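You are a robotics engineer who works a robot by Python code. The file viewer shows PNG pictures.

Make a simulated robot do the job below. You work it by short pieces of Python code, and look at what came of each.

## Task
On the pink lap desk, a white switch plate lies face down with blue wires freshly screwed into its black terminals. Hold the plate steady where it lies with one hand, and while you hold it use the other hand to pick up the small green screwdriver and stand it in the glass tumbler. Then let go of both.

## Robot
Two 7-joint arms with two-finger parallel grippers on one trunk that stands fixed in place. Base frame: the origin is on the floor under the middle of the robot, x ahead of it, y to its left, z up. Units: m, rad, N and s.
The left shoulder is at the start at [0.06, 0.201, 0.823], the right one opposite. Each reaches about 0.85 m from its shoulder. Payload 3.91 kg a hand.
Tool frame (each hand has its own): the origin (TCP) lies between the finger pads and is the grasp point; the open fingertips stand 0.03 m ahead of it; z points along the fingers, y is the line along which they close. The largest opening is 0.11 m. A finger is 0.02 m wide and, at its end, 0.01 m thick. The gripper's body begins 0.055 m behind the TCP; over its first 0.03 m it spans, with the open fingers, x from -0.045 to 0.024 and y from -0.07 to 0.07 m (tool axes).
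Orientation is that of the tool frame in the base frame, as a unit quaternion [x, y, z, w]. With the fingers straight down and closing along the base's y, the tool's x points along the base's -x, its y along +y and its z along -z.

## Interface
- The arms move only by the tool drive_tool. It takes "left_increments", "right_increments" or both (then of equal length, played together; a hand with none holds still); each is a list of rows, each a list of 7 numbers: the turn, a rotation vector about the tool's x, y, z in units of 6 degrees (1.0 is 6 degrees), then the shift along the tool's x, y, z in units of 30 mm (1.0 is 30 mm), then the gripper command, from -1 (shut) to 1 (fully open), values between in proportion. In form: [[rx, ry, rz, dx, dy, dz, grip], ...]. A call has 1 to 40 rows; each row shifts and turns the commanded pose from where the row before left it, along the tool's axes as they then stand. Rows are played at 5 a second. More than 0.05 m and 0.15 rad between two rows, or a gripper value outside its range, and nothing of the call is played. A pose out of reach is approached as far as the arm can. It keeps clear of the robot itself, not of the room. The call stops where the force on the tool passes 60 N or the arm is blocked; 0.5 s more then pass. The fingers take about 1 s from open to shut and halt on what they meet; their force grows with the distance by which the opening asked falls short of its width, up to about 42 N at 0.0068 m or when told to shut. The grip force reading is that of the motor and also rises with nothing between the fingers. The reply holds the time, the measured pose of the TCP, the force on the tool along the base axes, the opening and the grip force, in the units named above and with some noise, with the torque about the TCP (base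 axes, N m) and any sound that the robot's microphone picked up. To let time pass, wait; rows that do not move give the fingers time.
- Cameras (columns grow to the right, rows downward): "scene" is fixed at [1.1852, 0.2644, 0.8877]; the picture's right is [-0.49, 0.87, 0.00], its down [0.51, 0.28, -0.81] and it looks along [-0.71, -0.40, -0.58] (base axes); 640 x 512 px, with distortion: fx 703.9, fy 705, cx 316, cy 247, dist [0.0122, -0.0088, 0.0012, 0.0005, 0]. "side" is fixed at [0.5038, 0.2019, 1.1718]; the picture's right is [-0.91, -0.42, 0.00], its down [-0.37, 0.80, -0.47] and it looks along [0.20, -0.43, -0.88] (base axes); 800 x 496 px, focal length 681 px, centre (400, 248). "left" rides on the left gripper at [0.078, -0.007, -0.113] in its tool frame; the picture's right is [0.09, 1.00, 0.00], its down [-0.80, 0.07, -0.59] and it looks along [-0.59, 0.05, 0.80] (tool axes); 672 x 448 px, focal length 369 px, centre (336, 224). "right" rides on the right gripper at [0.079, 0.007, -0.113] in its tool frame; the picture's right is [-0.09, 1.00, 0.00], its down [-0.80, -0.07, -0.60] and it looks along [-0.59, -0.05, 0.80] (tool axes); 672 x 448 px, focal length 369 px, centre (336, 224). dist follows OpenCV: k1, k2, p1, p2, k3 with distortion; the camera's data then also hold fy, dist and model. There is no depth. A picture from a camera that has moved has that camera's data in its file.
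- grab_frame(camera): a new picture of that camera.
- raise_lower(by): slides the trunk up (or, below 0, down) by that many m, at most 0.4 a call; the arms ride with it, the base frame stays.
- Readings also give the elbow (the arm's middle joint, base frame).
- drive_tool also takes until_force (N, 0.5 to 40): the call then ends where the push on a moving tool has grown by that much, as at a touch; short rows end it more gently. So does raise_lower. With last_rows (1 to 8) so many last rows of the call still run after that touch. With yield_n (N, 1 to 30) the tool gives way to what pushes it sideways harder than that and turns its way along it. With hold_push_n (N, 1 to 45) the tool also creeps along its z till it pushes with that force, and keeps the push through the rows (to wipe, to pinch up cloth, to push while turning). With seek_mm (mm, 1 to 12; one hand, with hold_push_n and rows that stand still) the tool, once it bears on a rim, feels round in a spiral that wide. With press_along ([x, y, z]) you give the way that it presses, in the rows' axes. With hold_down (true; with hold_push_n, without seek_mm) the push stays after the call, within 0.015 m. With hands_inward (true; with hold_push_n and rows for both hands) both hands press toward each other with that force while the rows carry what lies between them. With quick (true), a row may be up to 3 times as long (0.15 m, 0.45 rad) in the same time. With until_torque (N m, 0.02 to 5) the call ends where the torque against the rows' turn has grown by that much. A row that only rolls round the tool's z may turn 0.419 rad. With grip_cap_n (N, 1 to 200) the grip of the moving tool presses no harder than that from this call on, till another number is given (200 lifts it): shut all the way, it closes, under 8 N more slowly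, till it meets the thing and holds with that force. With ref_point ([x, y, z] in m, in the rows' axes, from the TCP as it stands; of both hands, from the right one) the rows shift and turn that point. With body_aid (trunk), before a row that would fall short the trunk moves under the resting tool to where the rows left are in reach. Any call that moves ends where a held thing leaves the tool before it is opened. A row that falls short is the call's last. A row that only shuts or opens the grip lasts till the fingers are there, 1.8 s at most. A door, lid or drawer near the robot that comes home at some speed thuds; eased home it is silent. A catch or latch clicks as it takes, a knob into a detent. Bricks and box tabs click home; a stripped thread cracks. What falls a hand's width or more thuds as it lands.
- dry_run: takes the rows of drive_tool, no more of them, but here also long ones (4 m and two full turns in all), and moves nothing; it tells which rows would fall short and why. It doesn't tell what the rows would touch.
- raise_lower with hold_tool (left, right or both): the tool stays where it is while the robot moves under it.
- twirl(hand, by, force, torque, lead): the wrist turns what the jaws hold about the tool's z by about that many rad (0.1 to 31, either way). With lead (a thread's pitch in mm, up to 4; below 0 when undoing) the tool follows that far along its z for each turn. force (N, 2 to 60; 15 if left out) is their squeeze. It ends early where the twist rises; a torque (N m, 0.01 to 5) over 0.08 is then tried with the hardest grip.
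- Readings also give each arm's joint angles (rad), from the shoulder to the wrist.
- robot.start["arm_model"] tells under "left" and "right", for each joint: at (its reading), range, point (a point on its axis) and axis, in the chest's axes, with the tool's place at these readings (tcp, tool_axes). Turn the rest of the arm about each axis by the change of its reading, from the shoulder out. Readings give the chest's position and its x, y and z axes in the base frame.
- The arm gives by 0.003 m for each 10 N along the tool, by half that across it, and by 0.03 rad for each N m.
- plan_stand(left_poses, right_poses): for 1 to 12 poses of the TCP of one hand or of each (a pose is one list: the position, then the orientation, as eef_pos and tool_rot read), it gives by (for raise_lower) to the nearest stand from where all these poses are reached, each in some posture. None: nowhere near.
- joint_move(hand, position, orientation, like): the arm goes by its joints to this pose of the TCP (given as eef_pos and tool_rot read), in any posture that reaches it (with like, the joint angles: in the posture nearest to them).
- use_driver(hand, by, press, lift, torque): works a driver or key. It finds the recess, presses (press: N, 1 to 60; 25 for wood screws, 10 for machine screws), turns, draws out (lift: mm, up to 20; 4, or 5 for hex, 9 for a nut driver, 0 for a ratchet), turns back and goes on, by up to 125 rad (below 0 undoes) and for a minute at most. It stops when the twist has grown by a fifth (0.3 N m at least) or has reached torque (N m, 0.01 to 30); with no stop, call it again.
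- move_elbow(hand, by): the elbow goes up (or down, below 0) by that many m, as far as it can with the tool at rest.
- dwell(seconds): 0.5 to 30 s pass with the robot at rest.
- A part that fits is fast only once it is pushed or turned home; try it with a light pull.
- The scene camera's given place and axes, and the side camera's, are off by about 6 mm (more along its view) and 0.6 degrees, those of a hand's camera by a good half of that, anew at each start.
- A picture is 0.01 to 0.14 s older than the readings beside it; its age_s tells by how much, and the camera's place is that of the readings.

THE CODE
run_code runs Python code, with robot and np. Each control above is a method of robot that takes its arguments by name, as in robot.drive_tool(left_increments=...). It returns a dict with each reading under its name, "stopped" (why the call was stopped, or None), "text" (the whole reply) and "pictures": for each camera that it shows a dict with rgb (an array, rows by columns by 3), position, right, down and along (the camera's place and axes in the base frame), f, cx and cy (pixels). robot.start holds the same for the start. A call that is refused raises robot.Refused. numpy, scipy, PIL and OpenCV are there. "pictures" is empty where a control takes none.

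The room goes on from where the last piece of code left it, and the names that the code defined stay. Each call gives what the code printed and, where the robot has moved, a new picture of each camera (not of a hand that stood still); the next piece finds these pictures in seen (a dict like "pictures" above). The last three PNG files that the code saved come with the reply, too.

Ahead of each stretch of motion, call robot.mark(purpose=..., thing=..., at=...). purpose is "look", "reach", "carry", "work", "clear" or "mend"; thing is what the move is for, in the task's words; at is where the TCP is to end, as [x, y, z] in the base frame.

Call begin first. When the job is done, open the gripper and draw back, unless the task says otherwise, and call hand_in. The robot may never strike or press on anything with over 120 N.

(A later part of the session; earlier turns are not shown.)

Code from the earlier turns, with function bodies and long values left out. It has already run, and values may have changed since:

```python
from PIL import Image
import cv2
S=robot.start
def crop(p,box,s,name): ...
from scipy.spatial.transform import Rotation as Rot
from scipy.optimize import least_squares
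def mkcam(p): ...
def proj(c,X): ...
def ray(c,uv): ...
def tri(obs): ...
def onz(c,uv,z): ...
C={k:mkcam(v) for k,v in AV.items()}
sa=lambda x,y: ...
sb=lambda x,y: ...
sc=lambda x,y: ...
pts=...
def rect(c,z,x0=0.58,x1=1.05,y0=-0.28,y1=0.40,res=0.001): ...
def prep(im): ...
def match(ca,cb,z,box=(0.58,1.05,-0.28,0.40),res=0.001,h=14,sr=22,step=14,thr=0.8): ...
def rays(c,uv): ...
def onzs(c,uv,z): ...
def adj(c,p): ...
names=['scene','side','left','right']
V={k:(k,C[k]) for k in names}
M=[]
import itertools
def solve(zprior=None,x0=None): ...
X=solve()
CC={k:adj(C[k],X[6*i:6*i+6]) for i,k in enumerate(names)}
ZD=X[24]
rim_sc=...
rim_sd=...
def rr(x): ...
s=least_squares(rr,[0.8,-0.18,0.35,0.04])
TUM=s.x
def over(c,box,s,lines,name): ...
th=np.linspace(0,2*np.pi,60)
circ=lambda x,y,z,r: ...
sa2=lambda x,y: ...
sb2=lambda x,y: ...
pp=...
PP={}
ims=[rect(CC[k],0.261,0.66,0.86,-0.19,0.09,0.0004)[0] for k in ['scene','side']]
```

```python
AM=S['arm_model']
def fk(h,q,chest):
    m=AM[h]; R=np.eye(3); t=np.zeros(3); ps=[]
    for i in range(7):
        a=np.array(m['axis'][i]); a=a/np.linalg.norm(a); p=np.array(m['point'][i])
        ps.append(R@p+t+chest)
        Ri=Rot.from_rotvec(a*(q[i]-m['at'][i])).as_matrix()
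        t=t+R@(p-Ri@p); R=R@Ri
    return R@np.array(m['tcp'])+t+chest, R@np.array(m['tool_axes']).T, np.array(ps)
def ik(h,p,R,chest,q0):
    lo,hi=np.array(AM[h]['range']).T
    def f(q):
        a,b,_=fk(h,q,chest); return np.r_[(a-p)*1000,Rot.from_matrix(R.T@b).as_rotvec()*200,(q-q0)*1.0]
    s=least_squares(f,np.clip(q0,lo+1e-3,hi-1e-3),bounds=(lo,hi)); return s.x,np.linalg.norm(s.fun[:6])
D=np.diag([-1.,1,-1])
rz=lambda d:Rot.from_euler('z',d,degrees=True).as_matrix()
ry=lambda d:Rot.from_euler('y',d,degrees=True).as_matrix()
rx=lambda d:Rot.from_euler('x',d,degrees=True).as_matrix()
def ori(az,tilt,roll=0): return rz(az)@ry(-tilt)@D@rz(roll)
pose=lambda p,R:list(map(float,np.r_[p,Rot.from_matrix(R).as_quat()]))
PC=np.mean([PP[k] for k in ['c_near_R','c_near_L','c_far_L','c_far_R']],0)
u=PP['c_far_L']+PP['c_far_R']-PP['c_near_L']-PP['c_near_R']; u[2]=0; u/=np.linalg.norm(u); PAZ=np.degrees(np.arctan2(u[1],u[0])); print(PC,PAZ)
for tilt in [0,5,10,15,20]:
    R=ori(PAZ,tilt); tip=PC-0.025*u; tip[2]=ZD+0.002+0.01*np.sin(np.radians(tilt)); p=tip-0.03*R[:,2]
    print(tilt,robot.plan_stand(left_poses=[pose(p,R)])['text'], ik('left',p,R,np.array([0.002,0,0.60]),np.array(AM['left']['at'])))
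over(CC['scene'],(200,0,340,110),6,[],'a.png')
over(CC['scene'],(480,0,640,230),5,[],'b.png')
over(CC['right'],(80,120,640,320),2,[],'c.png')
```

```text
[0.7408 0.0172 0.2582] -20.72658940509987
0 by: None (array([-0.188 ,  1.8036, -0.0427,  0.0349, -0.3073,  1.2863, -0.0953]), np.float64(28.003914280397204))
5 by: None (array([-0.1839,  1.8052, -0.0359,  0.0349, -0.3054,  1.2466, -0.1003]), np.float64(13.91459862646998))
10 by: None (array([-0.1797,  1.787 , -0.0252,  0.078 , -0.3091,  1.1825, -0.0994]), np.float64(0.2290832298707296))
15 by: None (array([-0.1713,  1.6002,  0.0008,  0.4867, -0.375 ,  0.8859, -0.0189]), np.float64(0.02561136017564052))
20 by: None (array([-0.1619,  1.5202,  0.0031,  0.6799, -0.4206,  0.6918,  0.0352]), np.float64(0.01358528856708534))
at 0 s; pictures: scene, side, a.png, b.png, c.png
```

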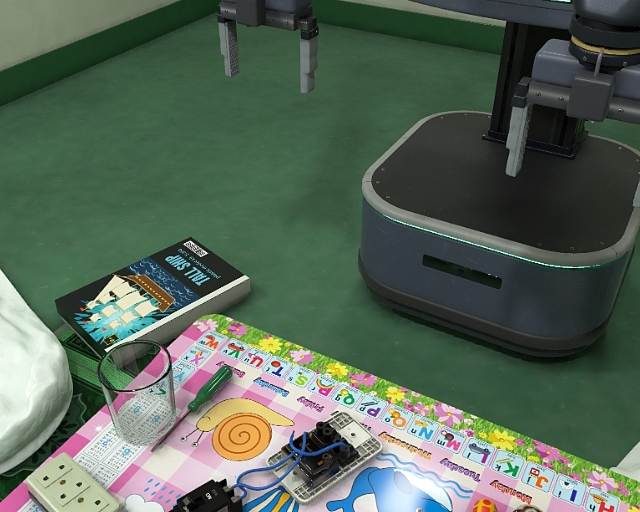

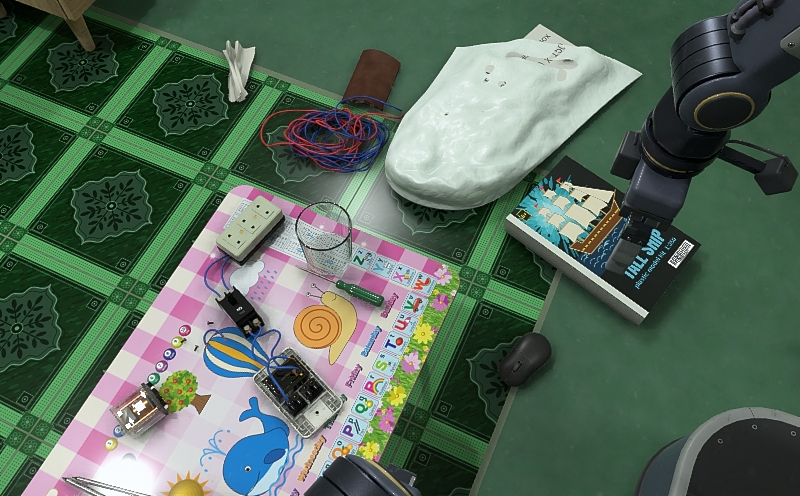

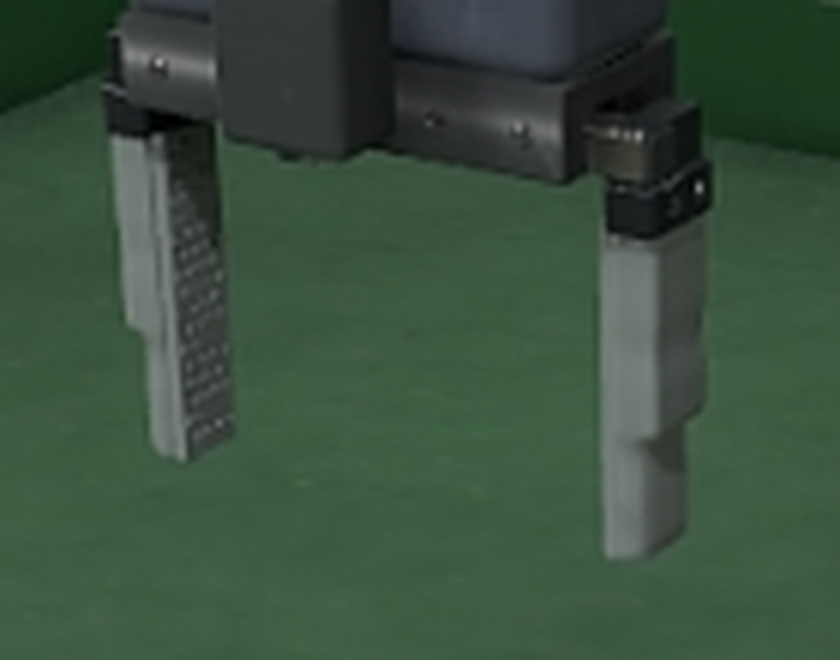

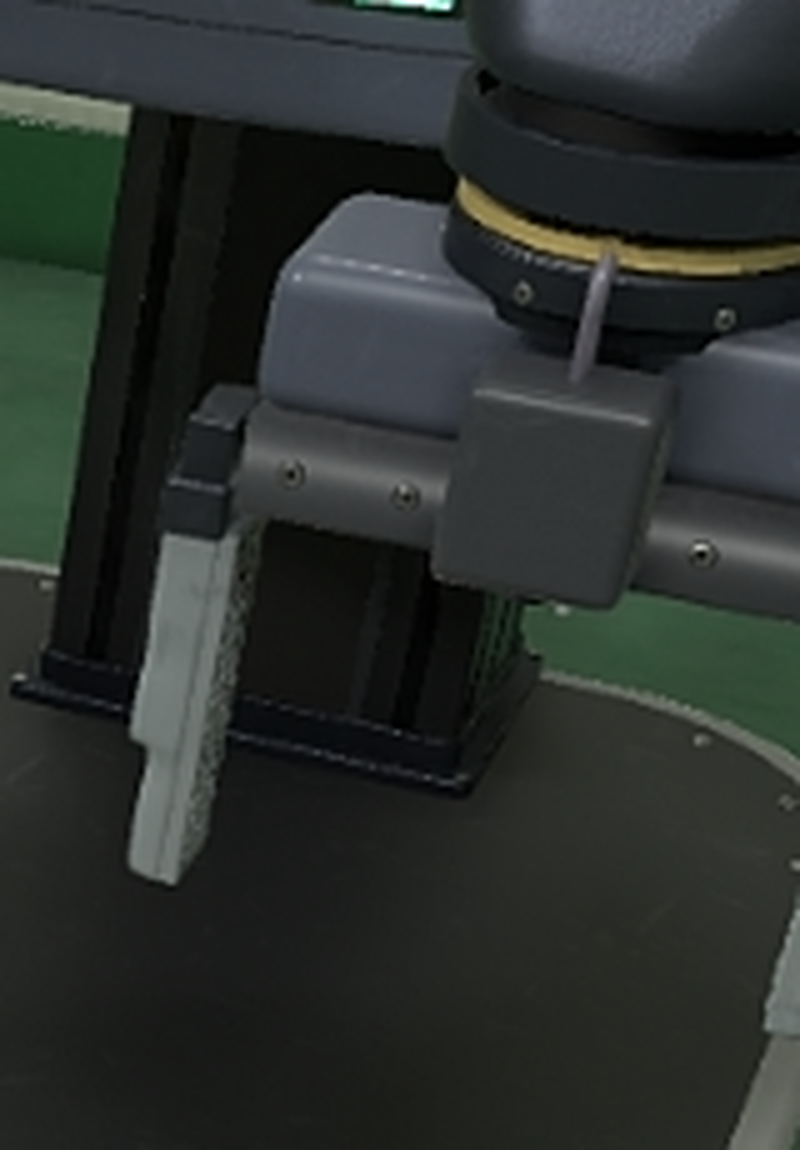

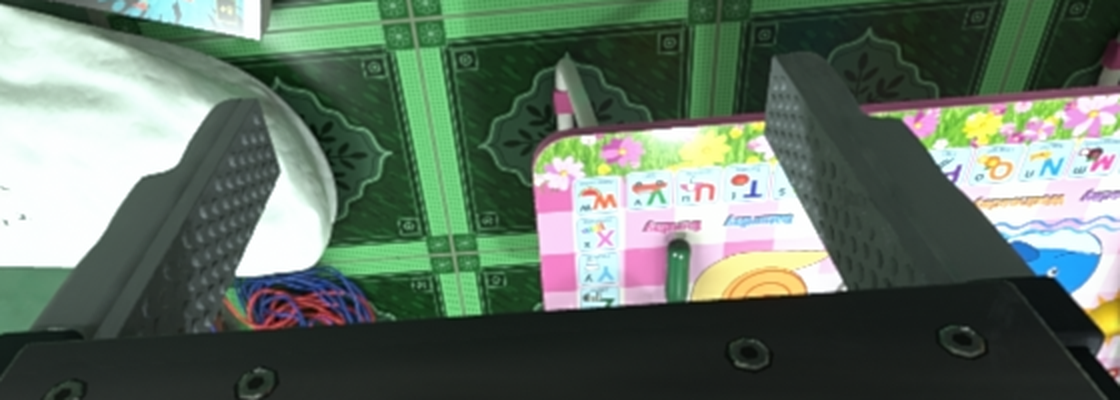

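```python
def cur(r,h): return np.array(r[h+'_eef_pos'],float),Rot.from_quat(r[h+'_tool_rot']).as_matrix()
def row(p0,R0,p1,R1,g):
    return list(map(float,np.r_[Rot.from_matrix(R0.T@R1).as_rotvec()/np.radians(6),R0.T@(p1-p0)/0.03,g]))
def Lpose(tilt,back=0.03):
    R=ori(PAZ,tilt); tip=PC-back*u; tip[2]=ZD+0.001+0.01*np.sin(np.radians(tilt)); return tip-0.03*R[:,2],R
for tilt in [15,20,25,30,35,40,50]:
    p,R=Lpose(tilt)
    print(tilt,robot.plan_stand(left_poses=[pose(p,R)])['text'])
    print('   ',robot.dry_run(left_increments=[row(*cur(S,'left'),p,R,1)])['text'])
def Rpose(a,x=0.718):
    R=ori(0,a); G=np.array([x,-0.1482,ZD+0.0095]); d=(0.0095-0.0015-0.01*np.sin(np.radians(a)))/np.cos(np.radians(a))
    return G-(0.03-d)*R[:,2],R,G
for a in [20,25,30,35,40,45]:
    p,R,G=Rpose(a); print(a,robot.plan_stand(right_poses=[pose(p,R)])['text'],ik('right',p,R,np.array([0.002,0,0.60]),np.array(AM['right']['at'])))
```

```text
15 by: None
    left hand would fall short: row 1 (row 1: joint 2 at its end (1 is at the shoulder); short by 0.072 m and 0.087 rad; the last pose is in reach with the trunk moved by -0.15 m; with body_aid the robot looks for a place from which the rows are in reach)
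20 by: -0.2
    left hand would fall short: row 1 (row 1: joint 2 at its end (1 is at the shoulder); short by 0.054 m and 0.087 rad; the last pose is in reach with the trunk moved by -0.1 m; with body_aid the robot looks for a place from which the rows are in reach)
25 by: -0.2
    left hand would fall short: row 1 (row 1: joint 2 at its end (1 is at the shoulder); short by 0.036 m and 0.052 rad; the last pose is in reach with the trunk moved by -0.05 m; with body_aid the robot looks for a place from which the rows are in reach)
30 by: -0.2
    left hand would fall short: row 1 (row 1: joint 2 at its end (1 is at the shoulder); short by 0.024 m and 0.035 rad; the last pose is in reach with the trunk moved by -0.15 m; with body_aid the robot looks for a place from which the rows are in reach)
35 by: -0.2
    left hand would fall short: row 1 (row 1: joint 2 at its end (1 is at the shoulder); short by 0.016 m and 0.035 rad; the last pose is in reach with the trunk moved by -0.15 m; with body_aid the robot looks for a place from which the rows are in reach)
40 by: -0.2
    left hand would fall short: row 1 (row 1: joint 2 at its end (1 is at the shoulder); short by 0.011 m and 0.017 rad; the last pose is in reach with the trunk moved by -0.1 m; with body_aid the robot looks for a place from which the rows are in reach)
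50 by: -0.2
    left hand would fall short: row 1 (row 1: joint 2 at its end (1 is at the shoulder); short by 0.012 m and 0.035 rad; the last pose is in reach with the trunk moved by -0.1 m; with body_aid the robot looks for a place from which the rows are in reach)
20 by: -0.2 (array([-0.0459,  1.4023, -0.084 ,  0.8329, -0.4676,  0.6111,  0.3302]), np.float64(0.015256639204109733))
25 by: -0.2 (array([-0.0734,  1.367 , -0.1431,  0.9529, -0.5019,  0.4444,  0.4112]), np.float64(0.010029124463814265))
30 by: -0.2 (array([-0.1227,  1.3511, -0.2403,  1.0527, -0.5076,  0.2764,  0.4928]), np.float64(0.0069104345033147154))
35 by: -0.2 (array([-0.1969,  1.3604, -0.3771,  1.1361, -0.4344,  0.1041,  0.5316]), np.float64(0.008513120060277117))
40 by: -0.2 (array([-0.2671,  1.3889, -0.4992,  1.2052, -0.2773, -0.0584,  0.4846]), np.float64(0.011919234062267406))
45 by: -0.2 (array([-0.3053,  1.4173, -0.5594,  1.2609, -0.1085, -0.2046,  0.3816]), np.float64(0.01408919684618111))
at 0 s; pictures: scene, side
```

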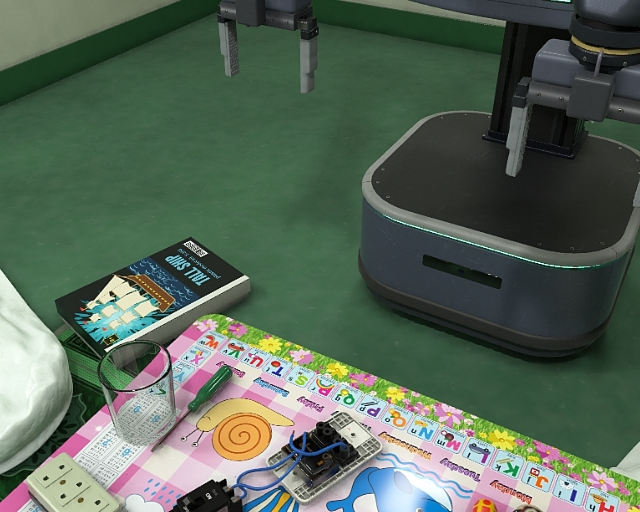

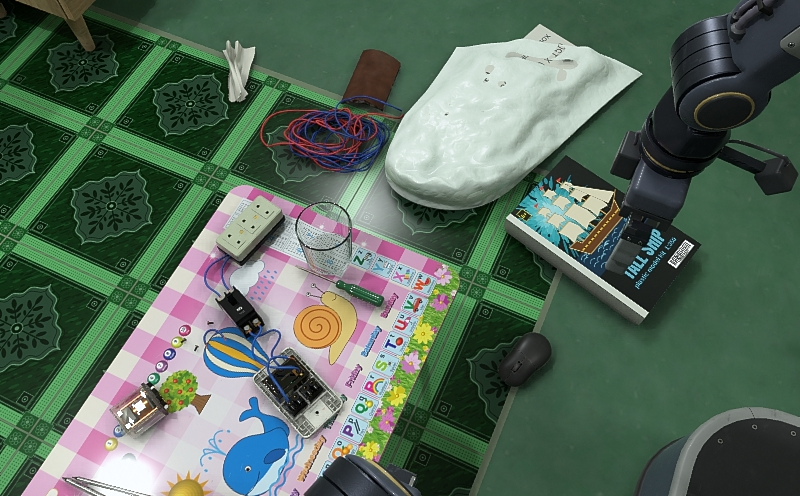

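```python
def final(a,az,lean,leanaz,tipxy,Lg=0.116,zb=0.262):
    # tool z at azimuth az, screwdriver upright, then leaned (handle toward leanaz)
    R=ori(az,90-a,180)
    ax=np.array([-np.sin(np.radians(leanaz)),np.cos(np.radians(leanaz)),0])
    Q=Rot.from_rotvec(ax*np.radians(lean)).as_matrix(); R=Q@R
    G=np.r_[tipxy,zb]+Q@np.array([0,0,Lg]); return G,R
def spheres(h,q,chest):
    p,R,ps=fk(h,q,chest); L=[]
    for t in np.linspace(0,1,6): L.append((ps[3]*(1-t)+ps[5]*t,0.06))
    for v,r in [((0,0,-0.14),0.055),((0,0.05,-0.085),0.04),((0,-0.05,-0.085),0.04),((-0.03,0,-0.08),0.03),((0.095,0,-0.125),0.035),((0,0.03,0),0.02),((0,-0.03,0),0.02)]: L.append((p+R@np.array(v),r))
    return L
ch=np.array([0.002,0,0.622])
qL,_=ik('left',*Lpose(21),ch,np.array(AM['left']['at'])); SL=spheres('left',qL,ch)
def slerp(R0,R1,t): return R0@Rot.from_rotvec(t*Rot.from_matrix(R0.T@R1).as_rotvec()).as_matrix()
for a in [25,30]:
  for az,leanaz in [(40,220),(40,130),(25,205),(-25,155),(-40,140)]:
    p0,R0,G0=Rpose(a); off=R0.T@(p0-G0); td=R0.T@np.array([1,0,0])
    G1,R1=final(a,az,20,leanaz,TUM[:2]); G1h=G1+np.array([0,0,0.10]); G0h=G0+np.array([-0.01,0.01,0.12])
    q,_=ik('right',p0,R0,ch,np.array(AM['right']['at'])); qs=[]; cl=[]; er=[]
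    path=[(G0+(G0h-G0)*t,R0) for t in np.linspace(0,1,4)]+[(G0h+(G1h-G0h)*t,slerp(R0,R1,t)) for t in np.linspace(0,1,20)]+[(G1h+(G1-G1h)*t,R1) for t in np.linspace(0,1,4)]
    for G,R in path:
        q,e=ik('right',G+R@off,R,ch,q); qs.append(q); er.append(e)
        cl.append(min(np.linalg.norm(x-y)-r-s_ for x,r in spheres('right',q,ch) for y,s_ in SL))
    qs=np.array(qs); print(a,az,leanaz,'turn',np.degrees(Rot.from_matrix(R0.T@R1).magnitude()).round(),'tipdir',R1@td,'err',round(max(er),2),'clear',round(min(cl),3),np.argmin(cl),'maxstep',np.abs(np.diff(qs,axis=0)).max().round(2)); print('   ',qs.min(0),qs.max(0),qs[-1])
```

```text
25 40 220 turn 157.0 tipdir [ 0.262   0.2198 -0.9397] err 0.0 clear 0.015 0 maxstep 0.1
    [-0.1542  1.1417 -0.1478  0.6841 -0.5036  0.4257  0.3886] [0.6946 1.5863 0.8087 1.0961 0.8174 0.9626 0.9075] [0.6757 1.5863 0.7785 0.7696 0.7826 0.6862 0.8257]
25 40 130 turn 139.0 tipdir [ 0.2198 -0.262  -0.9397] err 0.0 clear 0.015 0 maxstep 0.1
    [-0.1542  1.1189 -0.1478  0.9162 -0.5036  0.0741  0.4126] [0.5987 1.459  0.8328 1.1852 0.5513 0.6261 1.0286] [0.5987 1.459  0.8328 1.07   0.4405 0.0813 0.8605]
25 25 205 turn 166.0 tipdir [ 0.31    0.1445 -0.9397] err 0.01 clear 0.015 0 maxstep 0.17
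    [-0.1542  1.1263 -0.1478  0.9162 -0.5036 -0.0242  0.4105] [0.8874 1.8124 1.3669 1.2784 0.7164 0.6788 0.643 ] [0.8772 1.8124 1.3138 1.0927 0.6204 0.1554 0.4884]
25 -25 155 turn 166.0 tipdir [ 0.31   -0.1445 -0.9397] err 0.0 clear -0.031 17 maxstep 0.17
    [-0.6373  1.1467 -0.9191  0.8089 -1.9655  0.4257 -0.3687] [-0.0601  1.7566 -0.1348  1.2504 -0.4896  0.9754  0.4247] [-0.5149  1.7566 -0.8772  1.0623 -1.9126  0.7593 -0.2   ]
25 -40 140 turn 157.0 tipdir [ 0.262  -0.2198 -0.9397] err 0.0 clear -0.06 20 maxstep 0.11
    [-0.5557  1.1467 -0.7451  0.4668 -1.4939  0.4257 -0.7754] [-0.0601  1.8091 -0.1348  1.0961 -0.4896  1.2457  0.4247] [-0.4309  1.8091 -0.735   0.7094 -1.4827  0.9649 -0.7402]
30 40 220 turn 157.0 tipdir [ 0.262   0.2198 -0.9397] err 0.0 clear 0.014 0 maxstep 0.1
    [-0.2063  1.1075 -0.2492  0.8003 -0.5042  0.2561  0.44  ] [0.6662 1.5233 0.7351 1.1954 0.7937 0.8306 0.9992] [0.6601 1.5233 0.7227 0.8208 0.7672 0.619  0.8924]
30 40 130 turn 139.0 tipdir [ 0.2198 -0.262  -0.9397] err 0.0 clear 0.014 0 maxstep 0.1
    [-0.2063  1.0804 -0.2492  1.0163 -0.5042  0.0418  0.4835] [0.5191 1.4044 0.6925 1.1954 0.5418 0.4874 1.1993] [0.5191 1.3772 0.6925 1.0894 0.4231 0.0418 1.0344]
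30 25 205 turn 166.0 tipdir [ 0.31    0.1445 -0.9397] err 0.0 clear 0.014 0 maxstep 0.15
    [-0.2063  1.0884 -0.2492  1.0163 -0.5042 -0.0659  0.4689] [0.868  1.7452 1.2699 1.2947 0.6516 0.5376 0.7579] [0.8664 1.7452 1.2664 1.1313 0.5314 0.0644 0.6558]
30 -25 155 turn 166.0 tipdir [ 0.31   -0.1445 -0.9397] err 0.0 clear -0.015 17 maxstep 0.18
    [-0.6481  1.1265 -0.9175  0.9327 -1.9367  0.2561 -0.3996] [-0.1105  1.709  -0.2262  1.267  -0.494   0.834   0.4976] [-0.534   1.709  -0.8756  1.1018 -1.9045  0.6601 -0.2225]
30 -40 140 turn 157.0 tipdir [ 0.262  -0.2198 -0.9397] err 0.0 clear -0.042 20 maxstep 0.11
    [-0.555   1.1265 -0.7083  0.6379 -1.4513  0.2561 -0.849 ] [-0.1105  1.7511 -0.2262  1.1954 -0.494   1.111   0.4976] [-0.4462  1.7511 -0.7041  0.7642 -1.4472  0.9002 -0.7835]
at 0 s; pictures: none, as the robot has not moved
```

```python
def ease(n):
    t=np.arange(1,n+1)/n; return 3*t**2-2*t**3
def bez(Pts,t):
    Pts=[np.array(p,float) for p in Pts]
    while len(Pts)>1: Pts=[a*(1-t)+b*t for a,b in zip(Pts[:-1],Pts[1:])]
    return Pts[0]
def rows(p,R,path):
    out=[]
    for p1,R1,g in path: out.append(row(p,R,p1,R1,g)); p,R=p1,R1
    return out
gcmd=lambda w: 2*w/0.11-1
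pL,RL=Lpose(21,0.03); pR,RR,GR=Rpose(27)
p0,R0=cur(S,'left')
robot.mark(purpose='reach',thing='white switch plate',at=list(map(float,pL)))
r=robot.raise_lower(by=-0.2); print(r['text'])
def approach(r,h,p,R,w,n=16,d=0.06):
    p0,R0=cur(r,h); pre=p-d*R[:,2]
    return rows(p0,R0,[(bez([p0,pre-0.04*R[:,2],pre],t),slerp(R0,R,t),1+(gcmd(w)-1)*t) for t in ease(n)])
rl=approach(r,'left',pL,RL,0.094); rr_=approach(r,'right',pR,RR,0.045)
print(np.abs(rl).max(0),np.abs(rr_).max(0))
print(robot.dry_run(left_increments=rl+[[0,0,0,0,0,2,0.7]],right_increments=rr_+[[0,0,0,0,0,2,-0.2]])['text'])
```

```text
t: 3.0
left_eef_pos: [0.5409, 0.1832, 0.3719]
left_tool_rot: [0.0, 1.0, 0.0, 0.0]
left_contact_force: [-0.6, -0.1, 0.3]
left_wrist_torque: [0.03, -0.02, 0.0]
left_opening: 0.11
left_finger_force: 0.1
left_joint angles: [-0.08, 0.972, -0.113, 1.473, -0.384, 0.742, 0.304]
left_elbow: [0.3386, 0.2467, 0.8091]
right_eef_pos: [0.4293, -0.246, 0.3564]
right_tool_rot: [-0.001, 1.0, -0.001, -0.001]
right_contact_force: [0.5, -1.0, -0.5]
right_wrist_torque: [0.01, 0.02, -0.02]
right_opening: 0.1101
right_finger_force: 0.1
right_joint angles: [0.026, 0.791, -0.182, 1.913, -0.525, 0.445, 0.326]
right_elbow: [0.2995, -0.2876, 0.8442]
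trunk travel left (down, up): [-0.067, 0.523]
chest position: [0.0016, -0.0002, 0.6222]
chest axes: [[1.0, 0.0, -0.0024], [0.0, 1.0, 0.0002], [0.0024, -0.0002, 1.0]]
[0.059  0.3228 0.3185 0.5857 0.5387 0.2166 0.9967] [0.0013 0.4215 0.0022 0.9707 0.3983 0.2533 0.9867]
every row is in reach
at 3 s; pictures: scene, right, left, side
```

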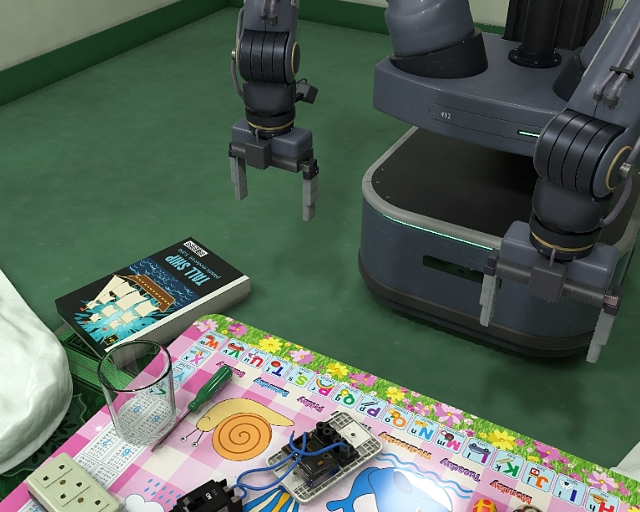

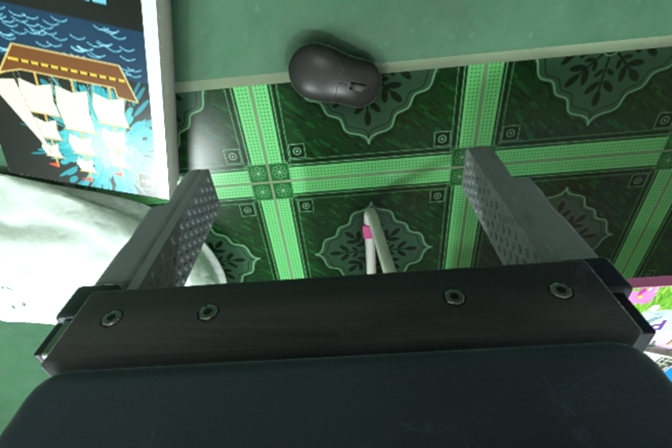

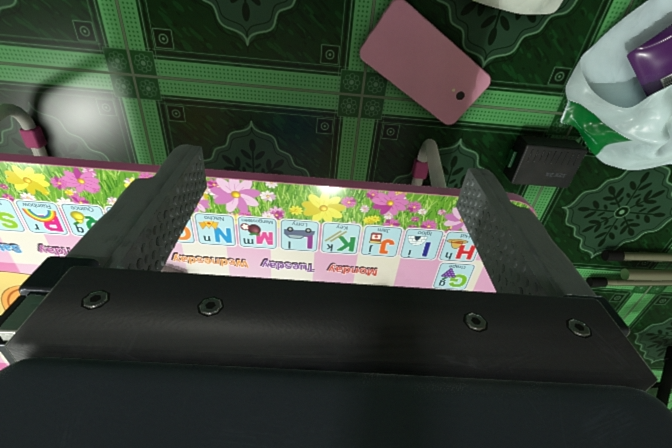

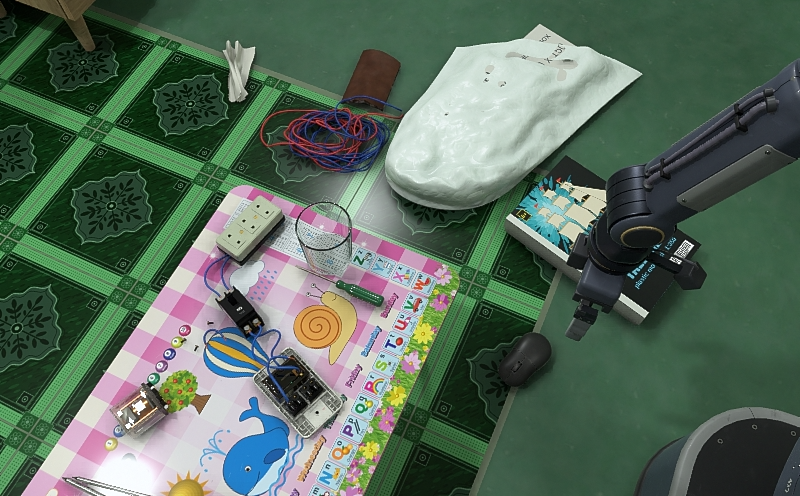

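```python
rl=approach(r,'left',pL,RL,0.094,n=12,d=0.05)
robot.mark(purpose='reach',thing='white switch plate',at=list(map(float,pL)))
r=robot.drive_tool(left_increments=rl); print(r['text'])
```

```text
t: 6.1
left_eef_pos: [0.686, 0.036, 0.3323]
left_tool_rot: [0.177, 0.967, -0.032, 0.179]
left_contact_force: [0.2, -0.5, 0.2]
left_wrist_torque: [-0.01, -0.01, 0.0]
left_opening: 0.0961
left_finger_force: 0.0
left_joint angles: [-0.178, 1.367, -0.014, 0.935, -0.464, 0.579, 0.112]
left_elbow: [0.3866, 0.1686, 0.7063]
right_eef_pos: [0.4287, -0.2468, 0.3559]
right_tool_rot: [-0.001, 1.0, -0.001, -0.001]
right_contact_force: [0.6, -0.5, -0.6]
right_wrist_torque: [0.01, 0.01, 0.01]
right_opening: 0.1101
right_finger_force: 0.0
right_joint angles: [0.026, 0.792, -0.182, 1.913, -0.525, 0.443, 0.326]
right_elbow: [0.3004, -0.29, 0.8423]
left joints allow a turn about the tool's z of: [3.316, -3.491]
trunk travel left (down, up): [-0.067, 0.523]
chest position: [0.0018, -0.0004, 0.6222]
chest axes: [[1.0, 0.0, -0.0027], [0.0, 1.0, 0.0005], [0.0027, -0.0005, 1.0]]
at 6 s; pictures: scene, left, side
```

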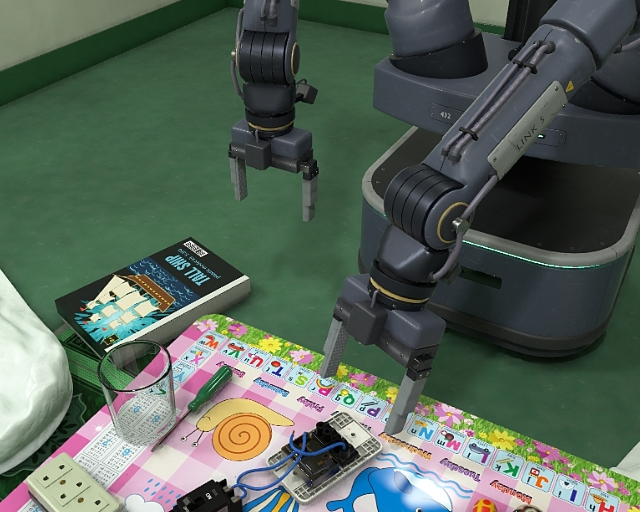

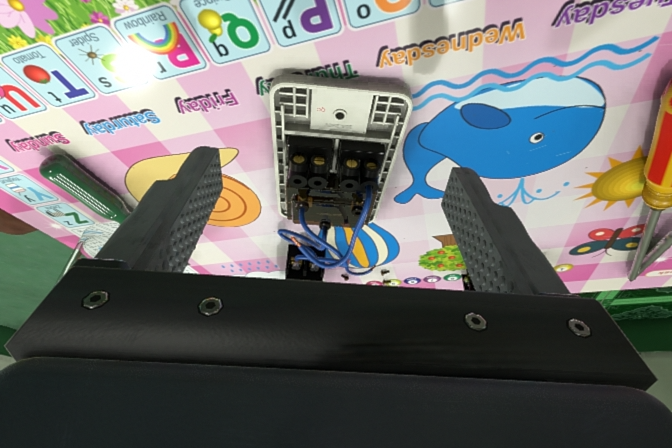

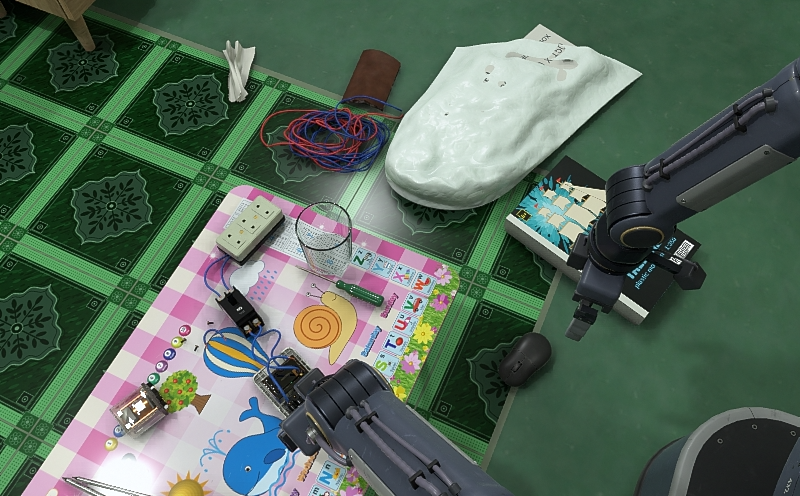

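```python
def avg(k,n=6):
    fr=[robot.grab_frame(camera=k)['pictures'][k] for i in range(n)]
    q=dict(fr[0]); q['rgb']=np.mean([f['rgb'].astype(float) for f in fr],0).astype(np.uint8)
    for a in ['position','right','down','along']: q[a]=np.mean([f[a] for f in fr],0)
    return mkcam(q)
def cal(k,c): i=names.index(k); return adj(c,X[6*i:6*i+6])
V['l2']=('left',avg('left'))
for b in ['scene','side','left']:
    m=match(cal('left',V['l2'][1]),CC[b],ZD,sr=10); print(b,len(m)); M.append(('l2',b,0,m))
X=solve(x0=X); CC={k:cal(k,C[k]) for k in names}; ZD=X[24]
for k,(a,b) in pp.items(): PP[k]=tri([(CC['scene'],sa2(*a)),(CC['side'],sb2(*b))])[0]
PC=np.mean([PP[k] for k in ['c_near_R','c_near_L','c_far_L','c_far_R']],0); print(PC,PP['hole'])
v=np.array([-u[1],u[0],0])
outline=np.array([PC+a*0.06*u+b*0.036*v for a,b in [(-1,-1),(-1,1),(1,1),(1,-1),(-1,-1)]])
def fingers(r,h):
    p,R=cur(r,h); w=r[h+'_opening']/2
    return [np.array([p+R@np.array(q) for q in [(0.01,s*w,-0.02),(0.01,s*w,0.03),(-0.01,s*w,0.03),(-0.01,s*w,-0.02)]]) for s in (-1,1)]
over(cal('left',V['l2'][1]),(170,40,500,290),4,[outline,PP['hole'][None]]+fingers(r,'left'),'a.png')
over(cal('scene',avg('scene')),(260,300,460,512),5,[outline]+fingers(r,'left'),'b.png')
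```

```text
scene 47
side 121
left 107
[[-0.0102  0.0085  0.0062 -0.003  -0.0058  0.0005]
 [-0.0027 -0.0012 -0.0018  0.0047 -0.001  -0.0013]
 [-0.0041 -0.0017  0.0007 -0.0004 -0.0004  0.0001]
 [-0.0035  0.0003 -0.0003 -0.0009  0.0014 -0.0054]] [0.2528 0.0021] [0.001 0.001] 0.18210646999649388
[0.7395 0.0162 0.2592] [0.7008 0.031  0.2601]
at 6 s; pictures: a.png, b.png
```

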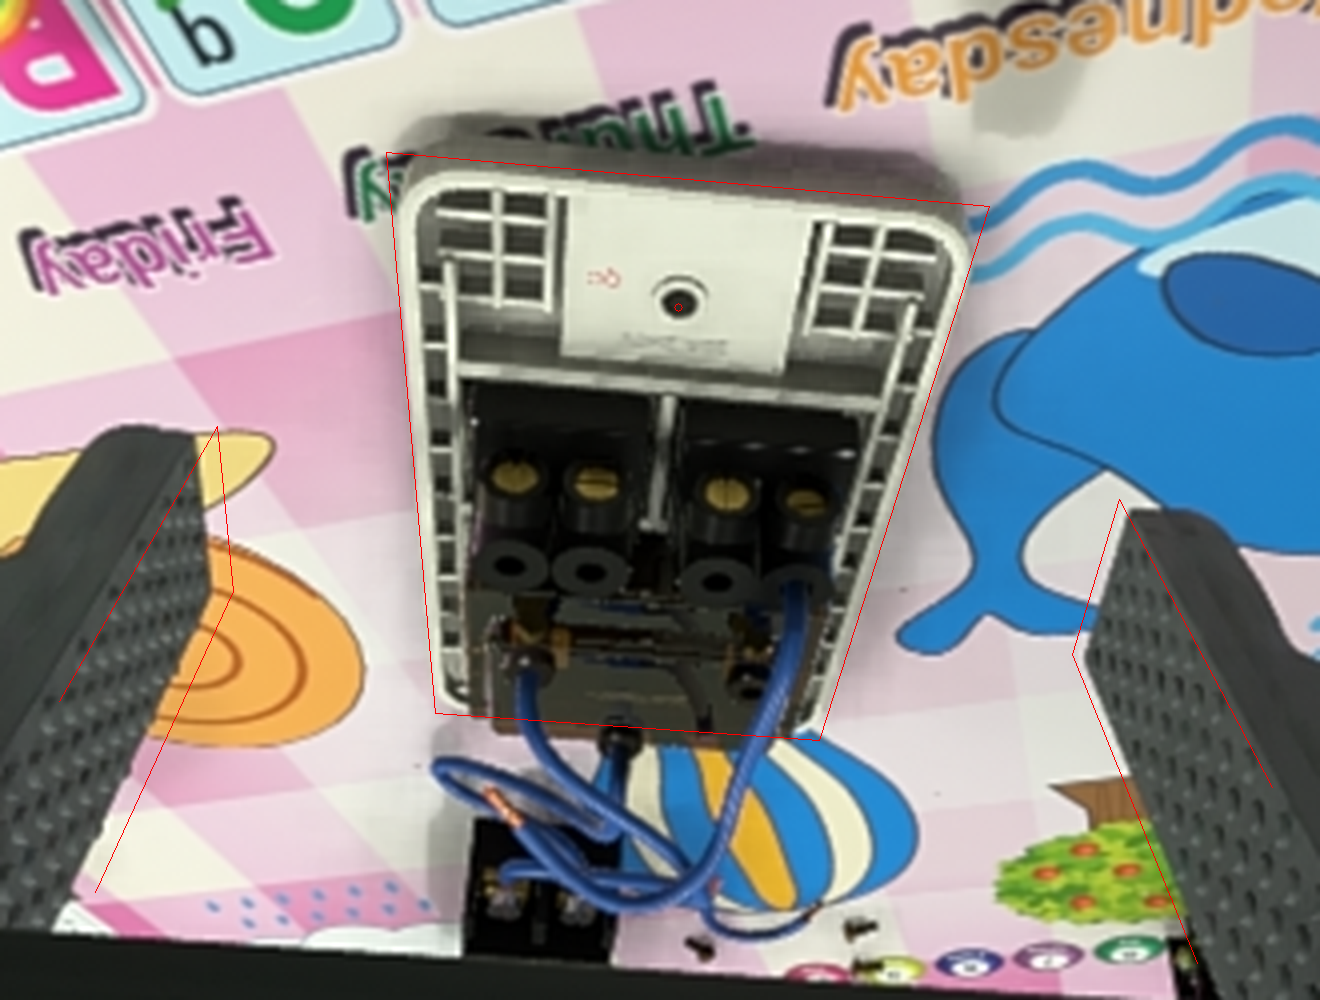

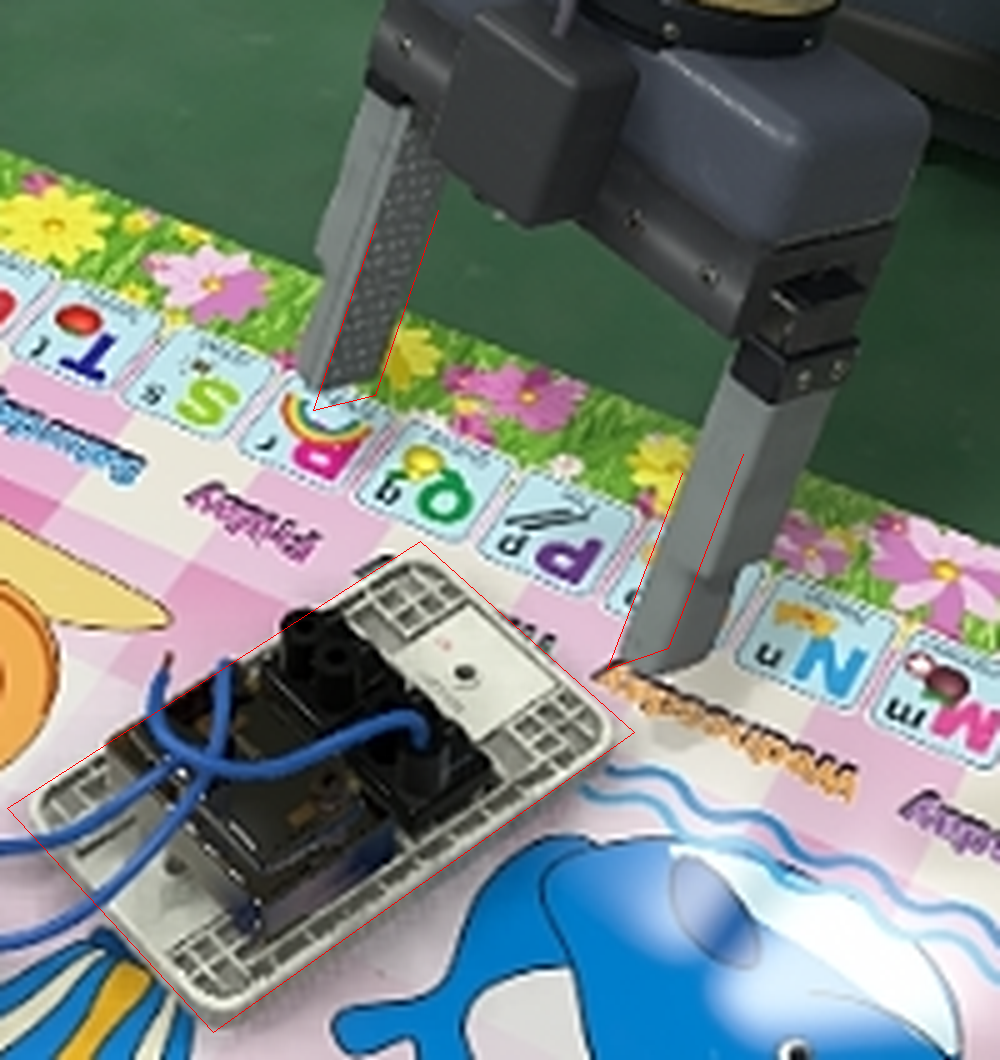

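```python
pL,RL=Lpose(21,0.03); gL=gcmd(0.094)
p0,R0=cur(r,'left'); p1=pL+np.array([0,0,0.002])
robot.mark(purpose='reach',thing='white switch plate',at=list(map(float,pL)))
r=robot.drive_tool(left_increments=rows(p0,R0,[(p0+(p1-p0)*t,slerp(R0,RL,t),gL) for t in ease(7)])); print(r['text'][:260])
p0,R0=cur(r,'left')
if abs(r['left_contact_force'][2])<2:
    path=[(p0-np.array([0,0,0.0008*(i+1)]),R0,gL) for i in range(9)]; path.append((path[-1][0]+np.array([0,0,0.001]),R0,gL))
    r=robot.drive_tool(left_increments=rows(p0,R0,path),until_force=2.5,last_rows=1); print(r['stopped'],r['text'])
```

```text
t: 7.8
left_eef_pos: [0.7007, 0.0315, 0.2884]
left_tool_rot: [0.177, 0.967, -0.032, 0.179]
left_contact_force: [-0.4, 0.4, 0.2]
left_wrist_torque: [0.02, -0.01, 0.0]
left_opening: 0.0961
left_finger_force: 0.1
left_joint angles: [-0.15, 1.52, 0.002, 0.744, -0.
stopped in row 10 (left hand): the force on the tool changed by as much as was asked; the commanded pose now lies on the row's line, as far along as the tool got t: 10.4
left_eef_pos: [0.7015, 0.0312, 0.2813]
left_tool_rot: [0.177, 0.967, -0.032, 0.179]
left_contact_force: [0.2, 0.2, 0.8]
left_wrist_torque: [0.01, 0.0, 0.0]
left_opening: 0.0961
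left_finger_force: 0.0
left_joint angles: [-0.147, 1.534, 0.002, 0.735, -0.457, 0.6, 0.068]
left_elbow: [0.3933, 0.1602, 0.6511]
right_eef_pos: [0.4287, -0.2468, 0.3558]
right_tool_rot: [-0.001, 1.0, -0.001, -0.001]
right_contact_force: [0.0, -0.1, 0.5]
right_wrist_torque: [-0.04, 0.04, 0.01]
right_opening: 0.1101
right_finger_force: 0.0
right_joint angles: [0.026, 0.792, -0.182, 1.913, -0.525, 0.443, 0.326]
right_elbow: [0.3013, -0.2871, 0.8401]
left joints allow a turn about the tool's z of: [3.316, -3.316]
trunk travel left (down, up): [-0.067, 0.523]
chest position: [0.0018, -0.0004, 0.6222]
chest axes: [[1.0, 0.0, -0.0027], [0.0, 1.0, 0.0006], [0.0027, -0.0006, 1.0]]
stopped in row 10 (left hand): the force on the tool changed by as much as was asked; the commanded pose now lies on the row's line, as far along as the tool got
at 10 s; pictures: scene, left, side
```

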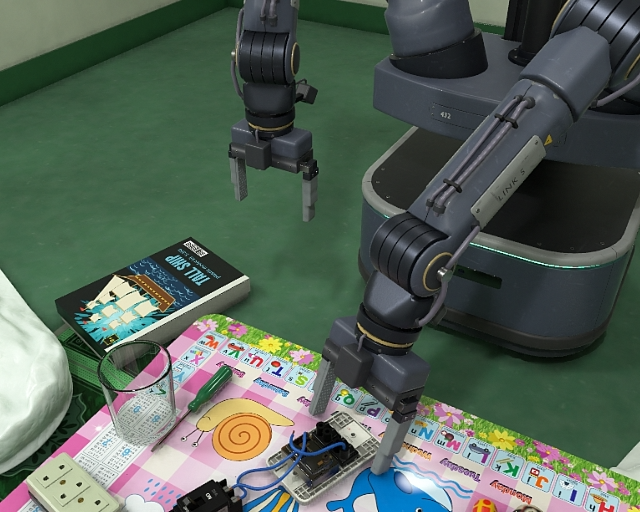

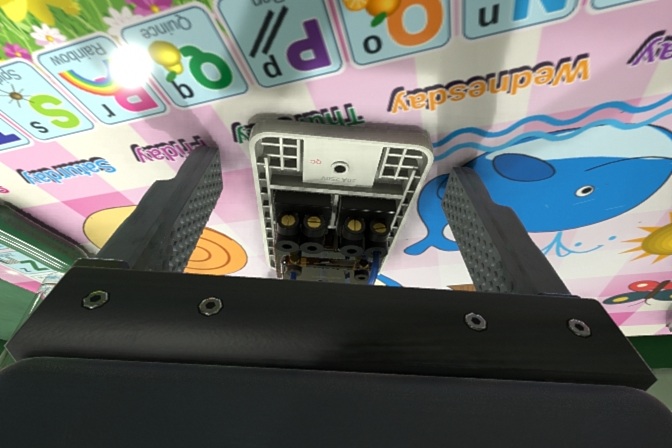

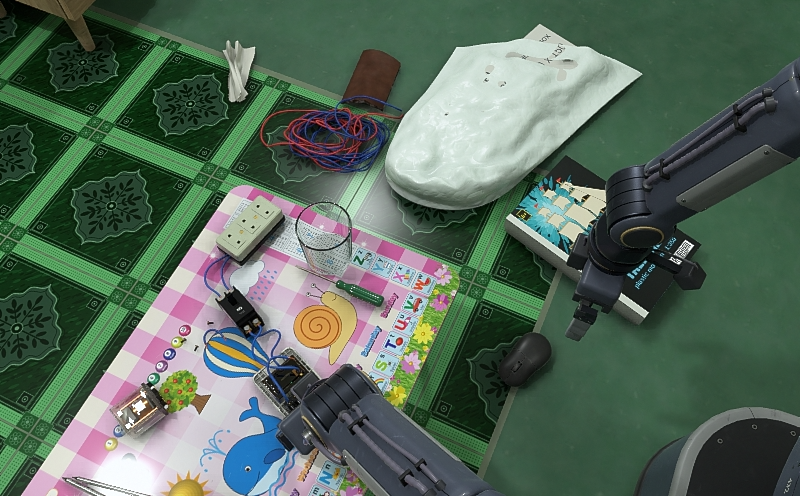

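```python
p0,R0=cur(r,'left'); p1=p0+0.0013*R0[:,1]+np.array([0,0,0.0006])
robot.mark(purpose='work',thing='white switch plate (hold it steady)',at=list(map(float,p1)))
r=robot.drive_tool(left_increments=rows(p0,R0,[(p1,R0,gcmd(0.08)),(p1,R0,-1),(p1,R0,-1),(p1,R0,-1)]),grip_cap_n=16); print(r['text'])
over(cal('left',avg('left')),(170,60,500,290),4,[],'a.png')
over(cal('scene',avg('scene')),(260,340,460,512),5,[outline],'b.png')
```

```text
t: 12.7
left_eef_pos: [0.7011, 0.0328, 0.2808]
left_tool_rot: [0.177, 0.967, -0.033, 0.178]
left_contact_force: [-0.8, -0.2, 0.1]
left_mean force: [0.16, -0.02, 0.13]
left_wrist_torque: [-0.01, 0.02, 0.03]
left_opening: 0.0716
left_finger_force: 14.1
left_joint angles: [-0.141, 1.534, 0.007, 0.73, -0.454, 0.607, 0.059]
left_elbow: [0.3919, 0.157, 0.6506]
right_eef_pos: [0.4287, -0.2468, 0.3558]
right_tool_rot: [-0.001, 1.0, -0.001, -0.001]
right_contact_force: [-0.2, 0.3, -0.1]
right_mean force: [-0.18, 0.03, -0.14]
right_wrist_torque: [0.02, 0.0, -0.01]
right_opening: 0.1101
right_finger_force: 0.0
right_joint angles: [0.026, 0.792, -0.182, 1.913, -0.525, 0.443, 0.326]
right_elbow: [0.3026, -0.2873, 0.8448]
left joints allow a turn about the tool's z of: [3.316, -3.491]
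trunk travel left (down, up): [-0.067, 0.523]
chest position: [0.0018, -0.0004, 0.6222]
chest axes: [[1.0, 0.0, -0.0028], [0.0, 1.0, 0.0005], [0.0028, -0.0005, 1.0]]
at 13 s; pictures: scene, left, side, a.png, b.png
```

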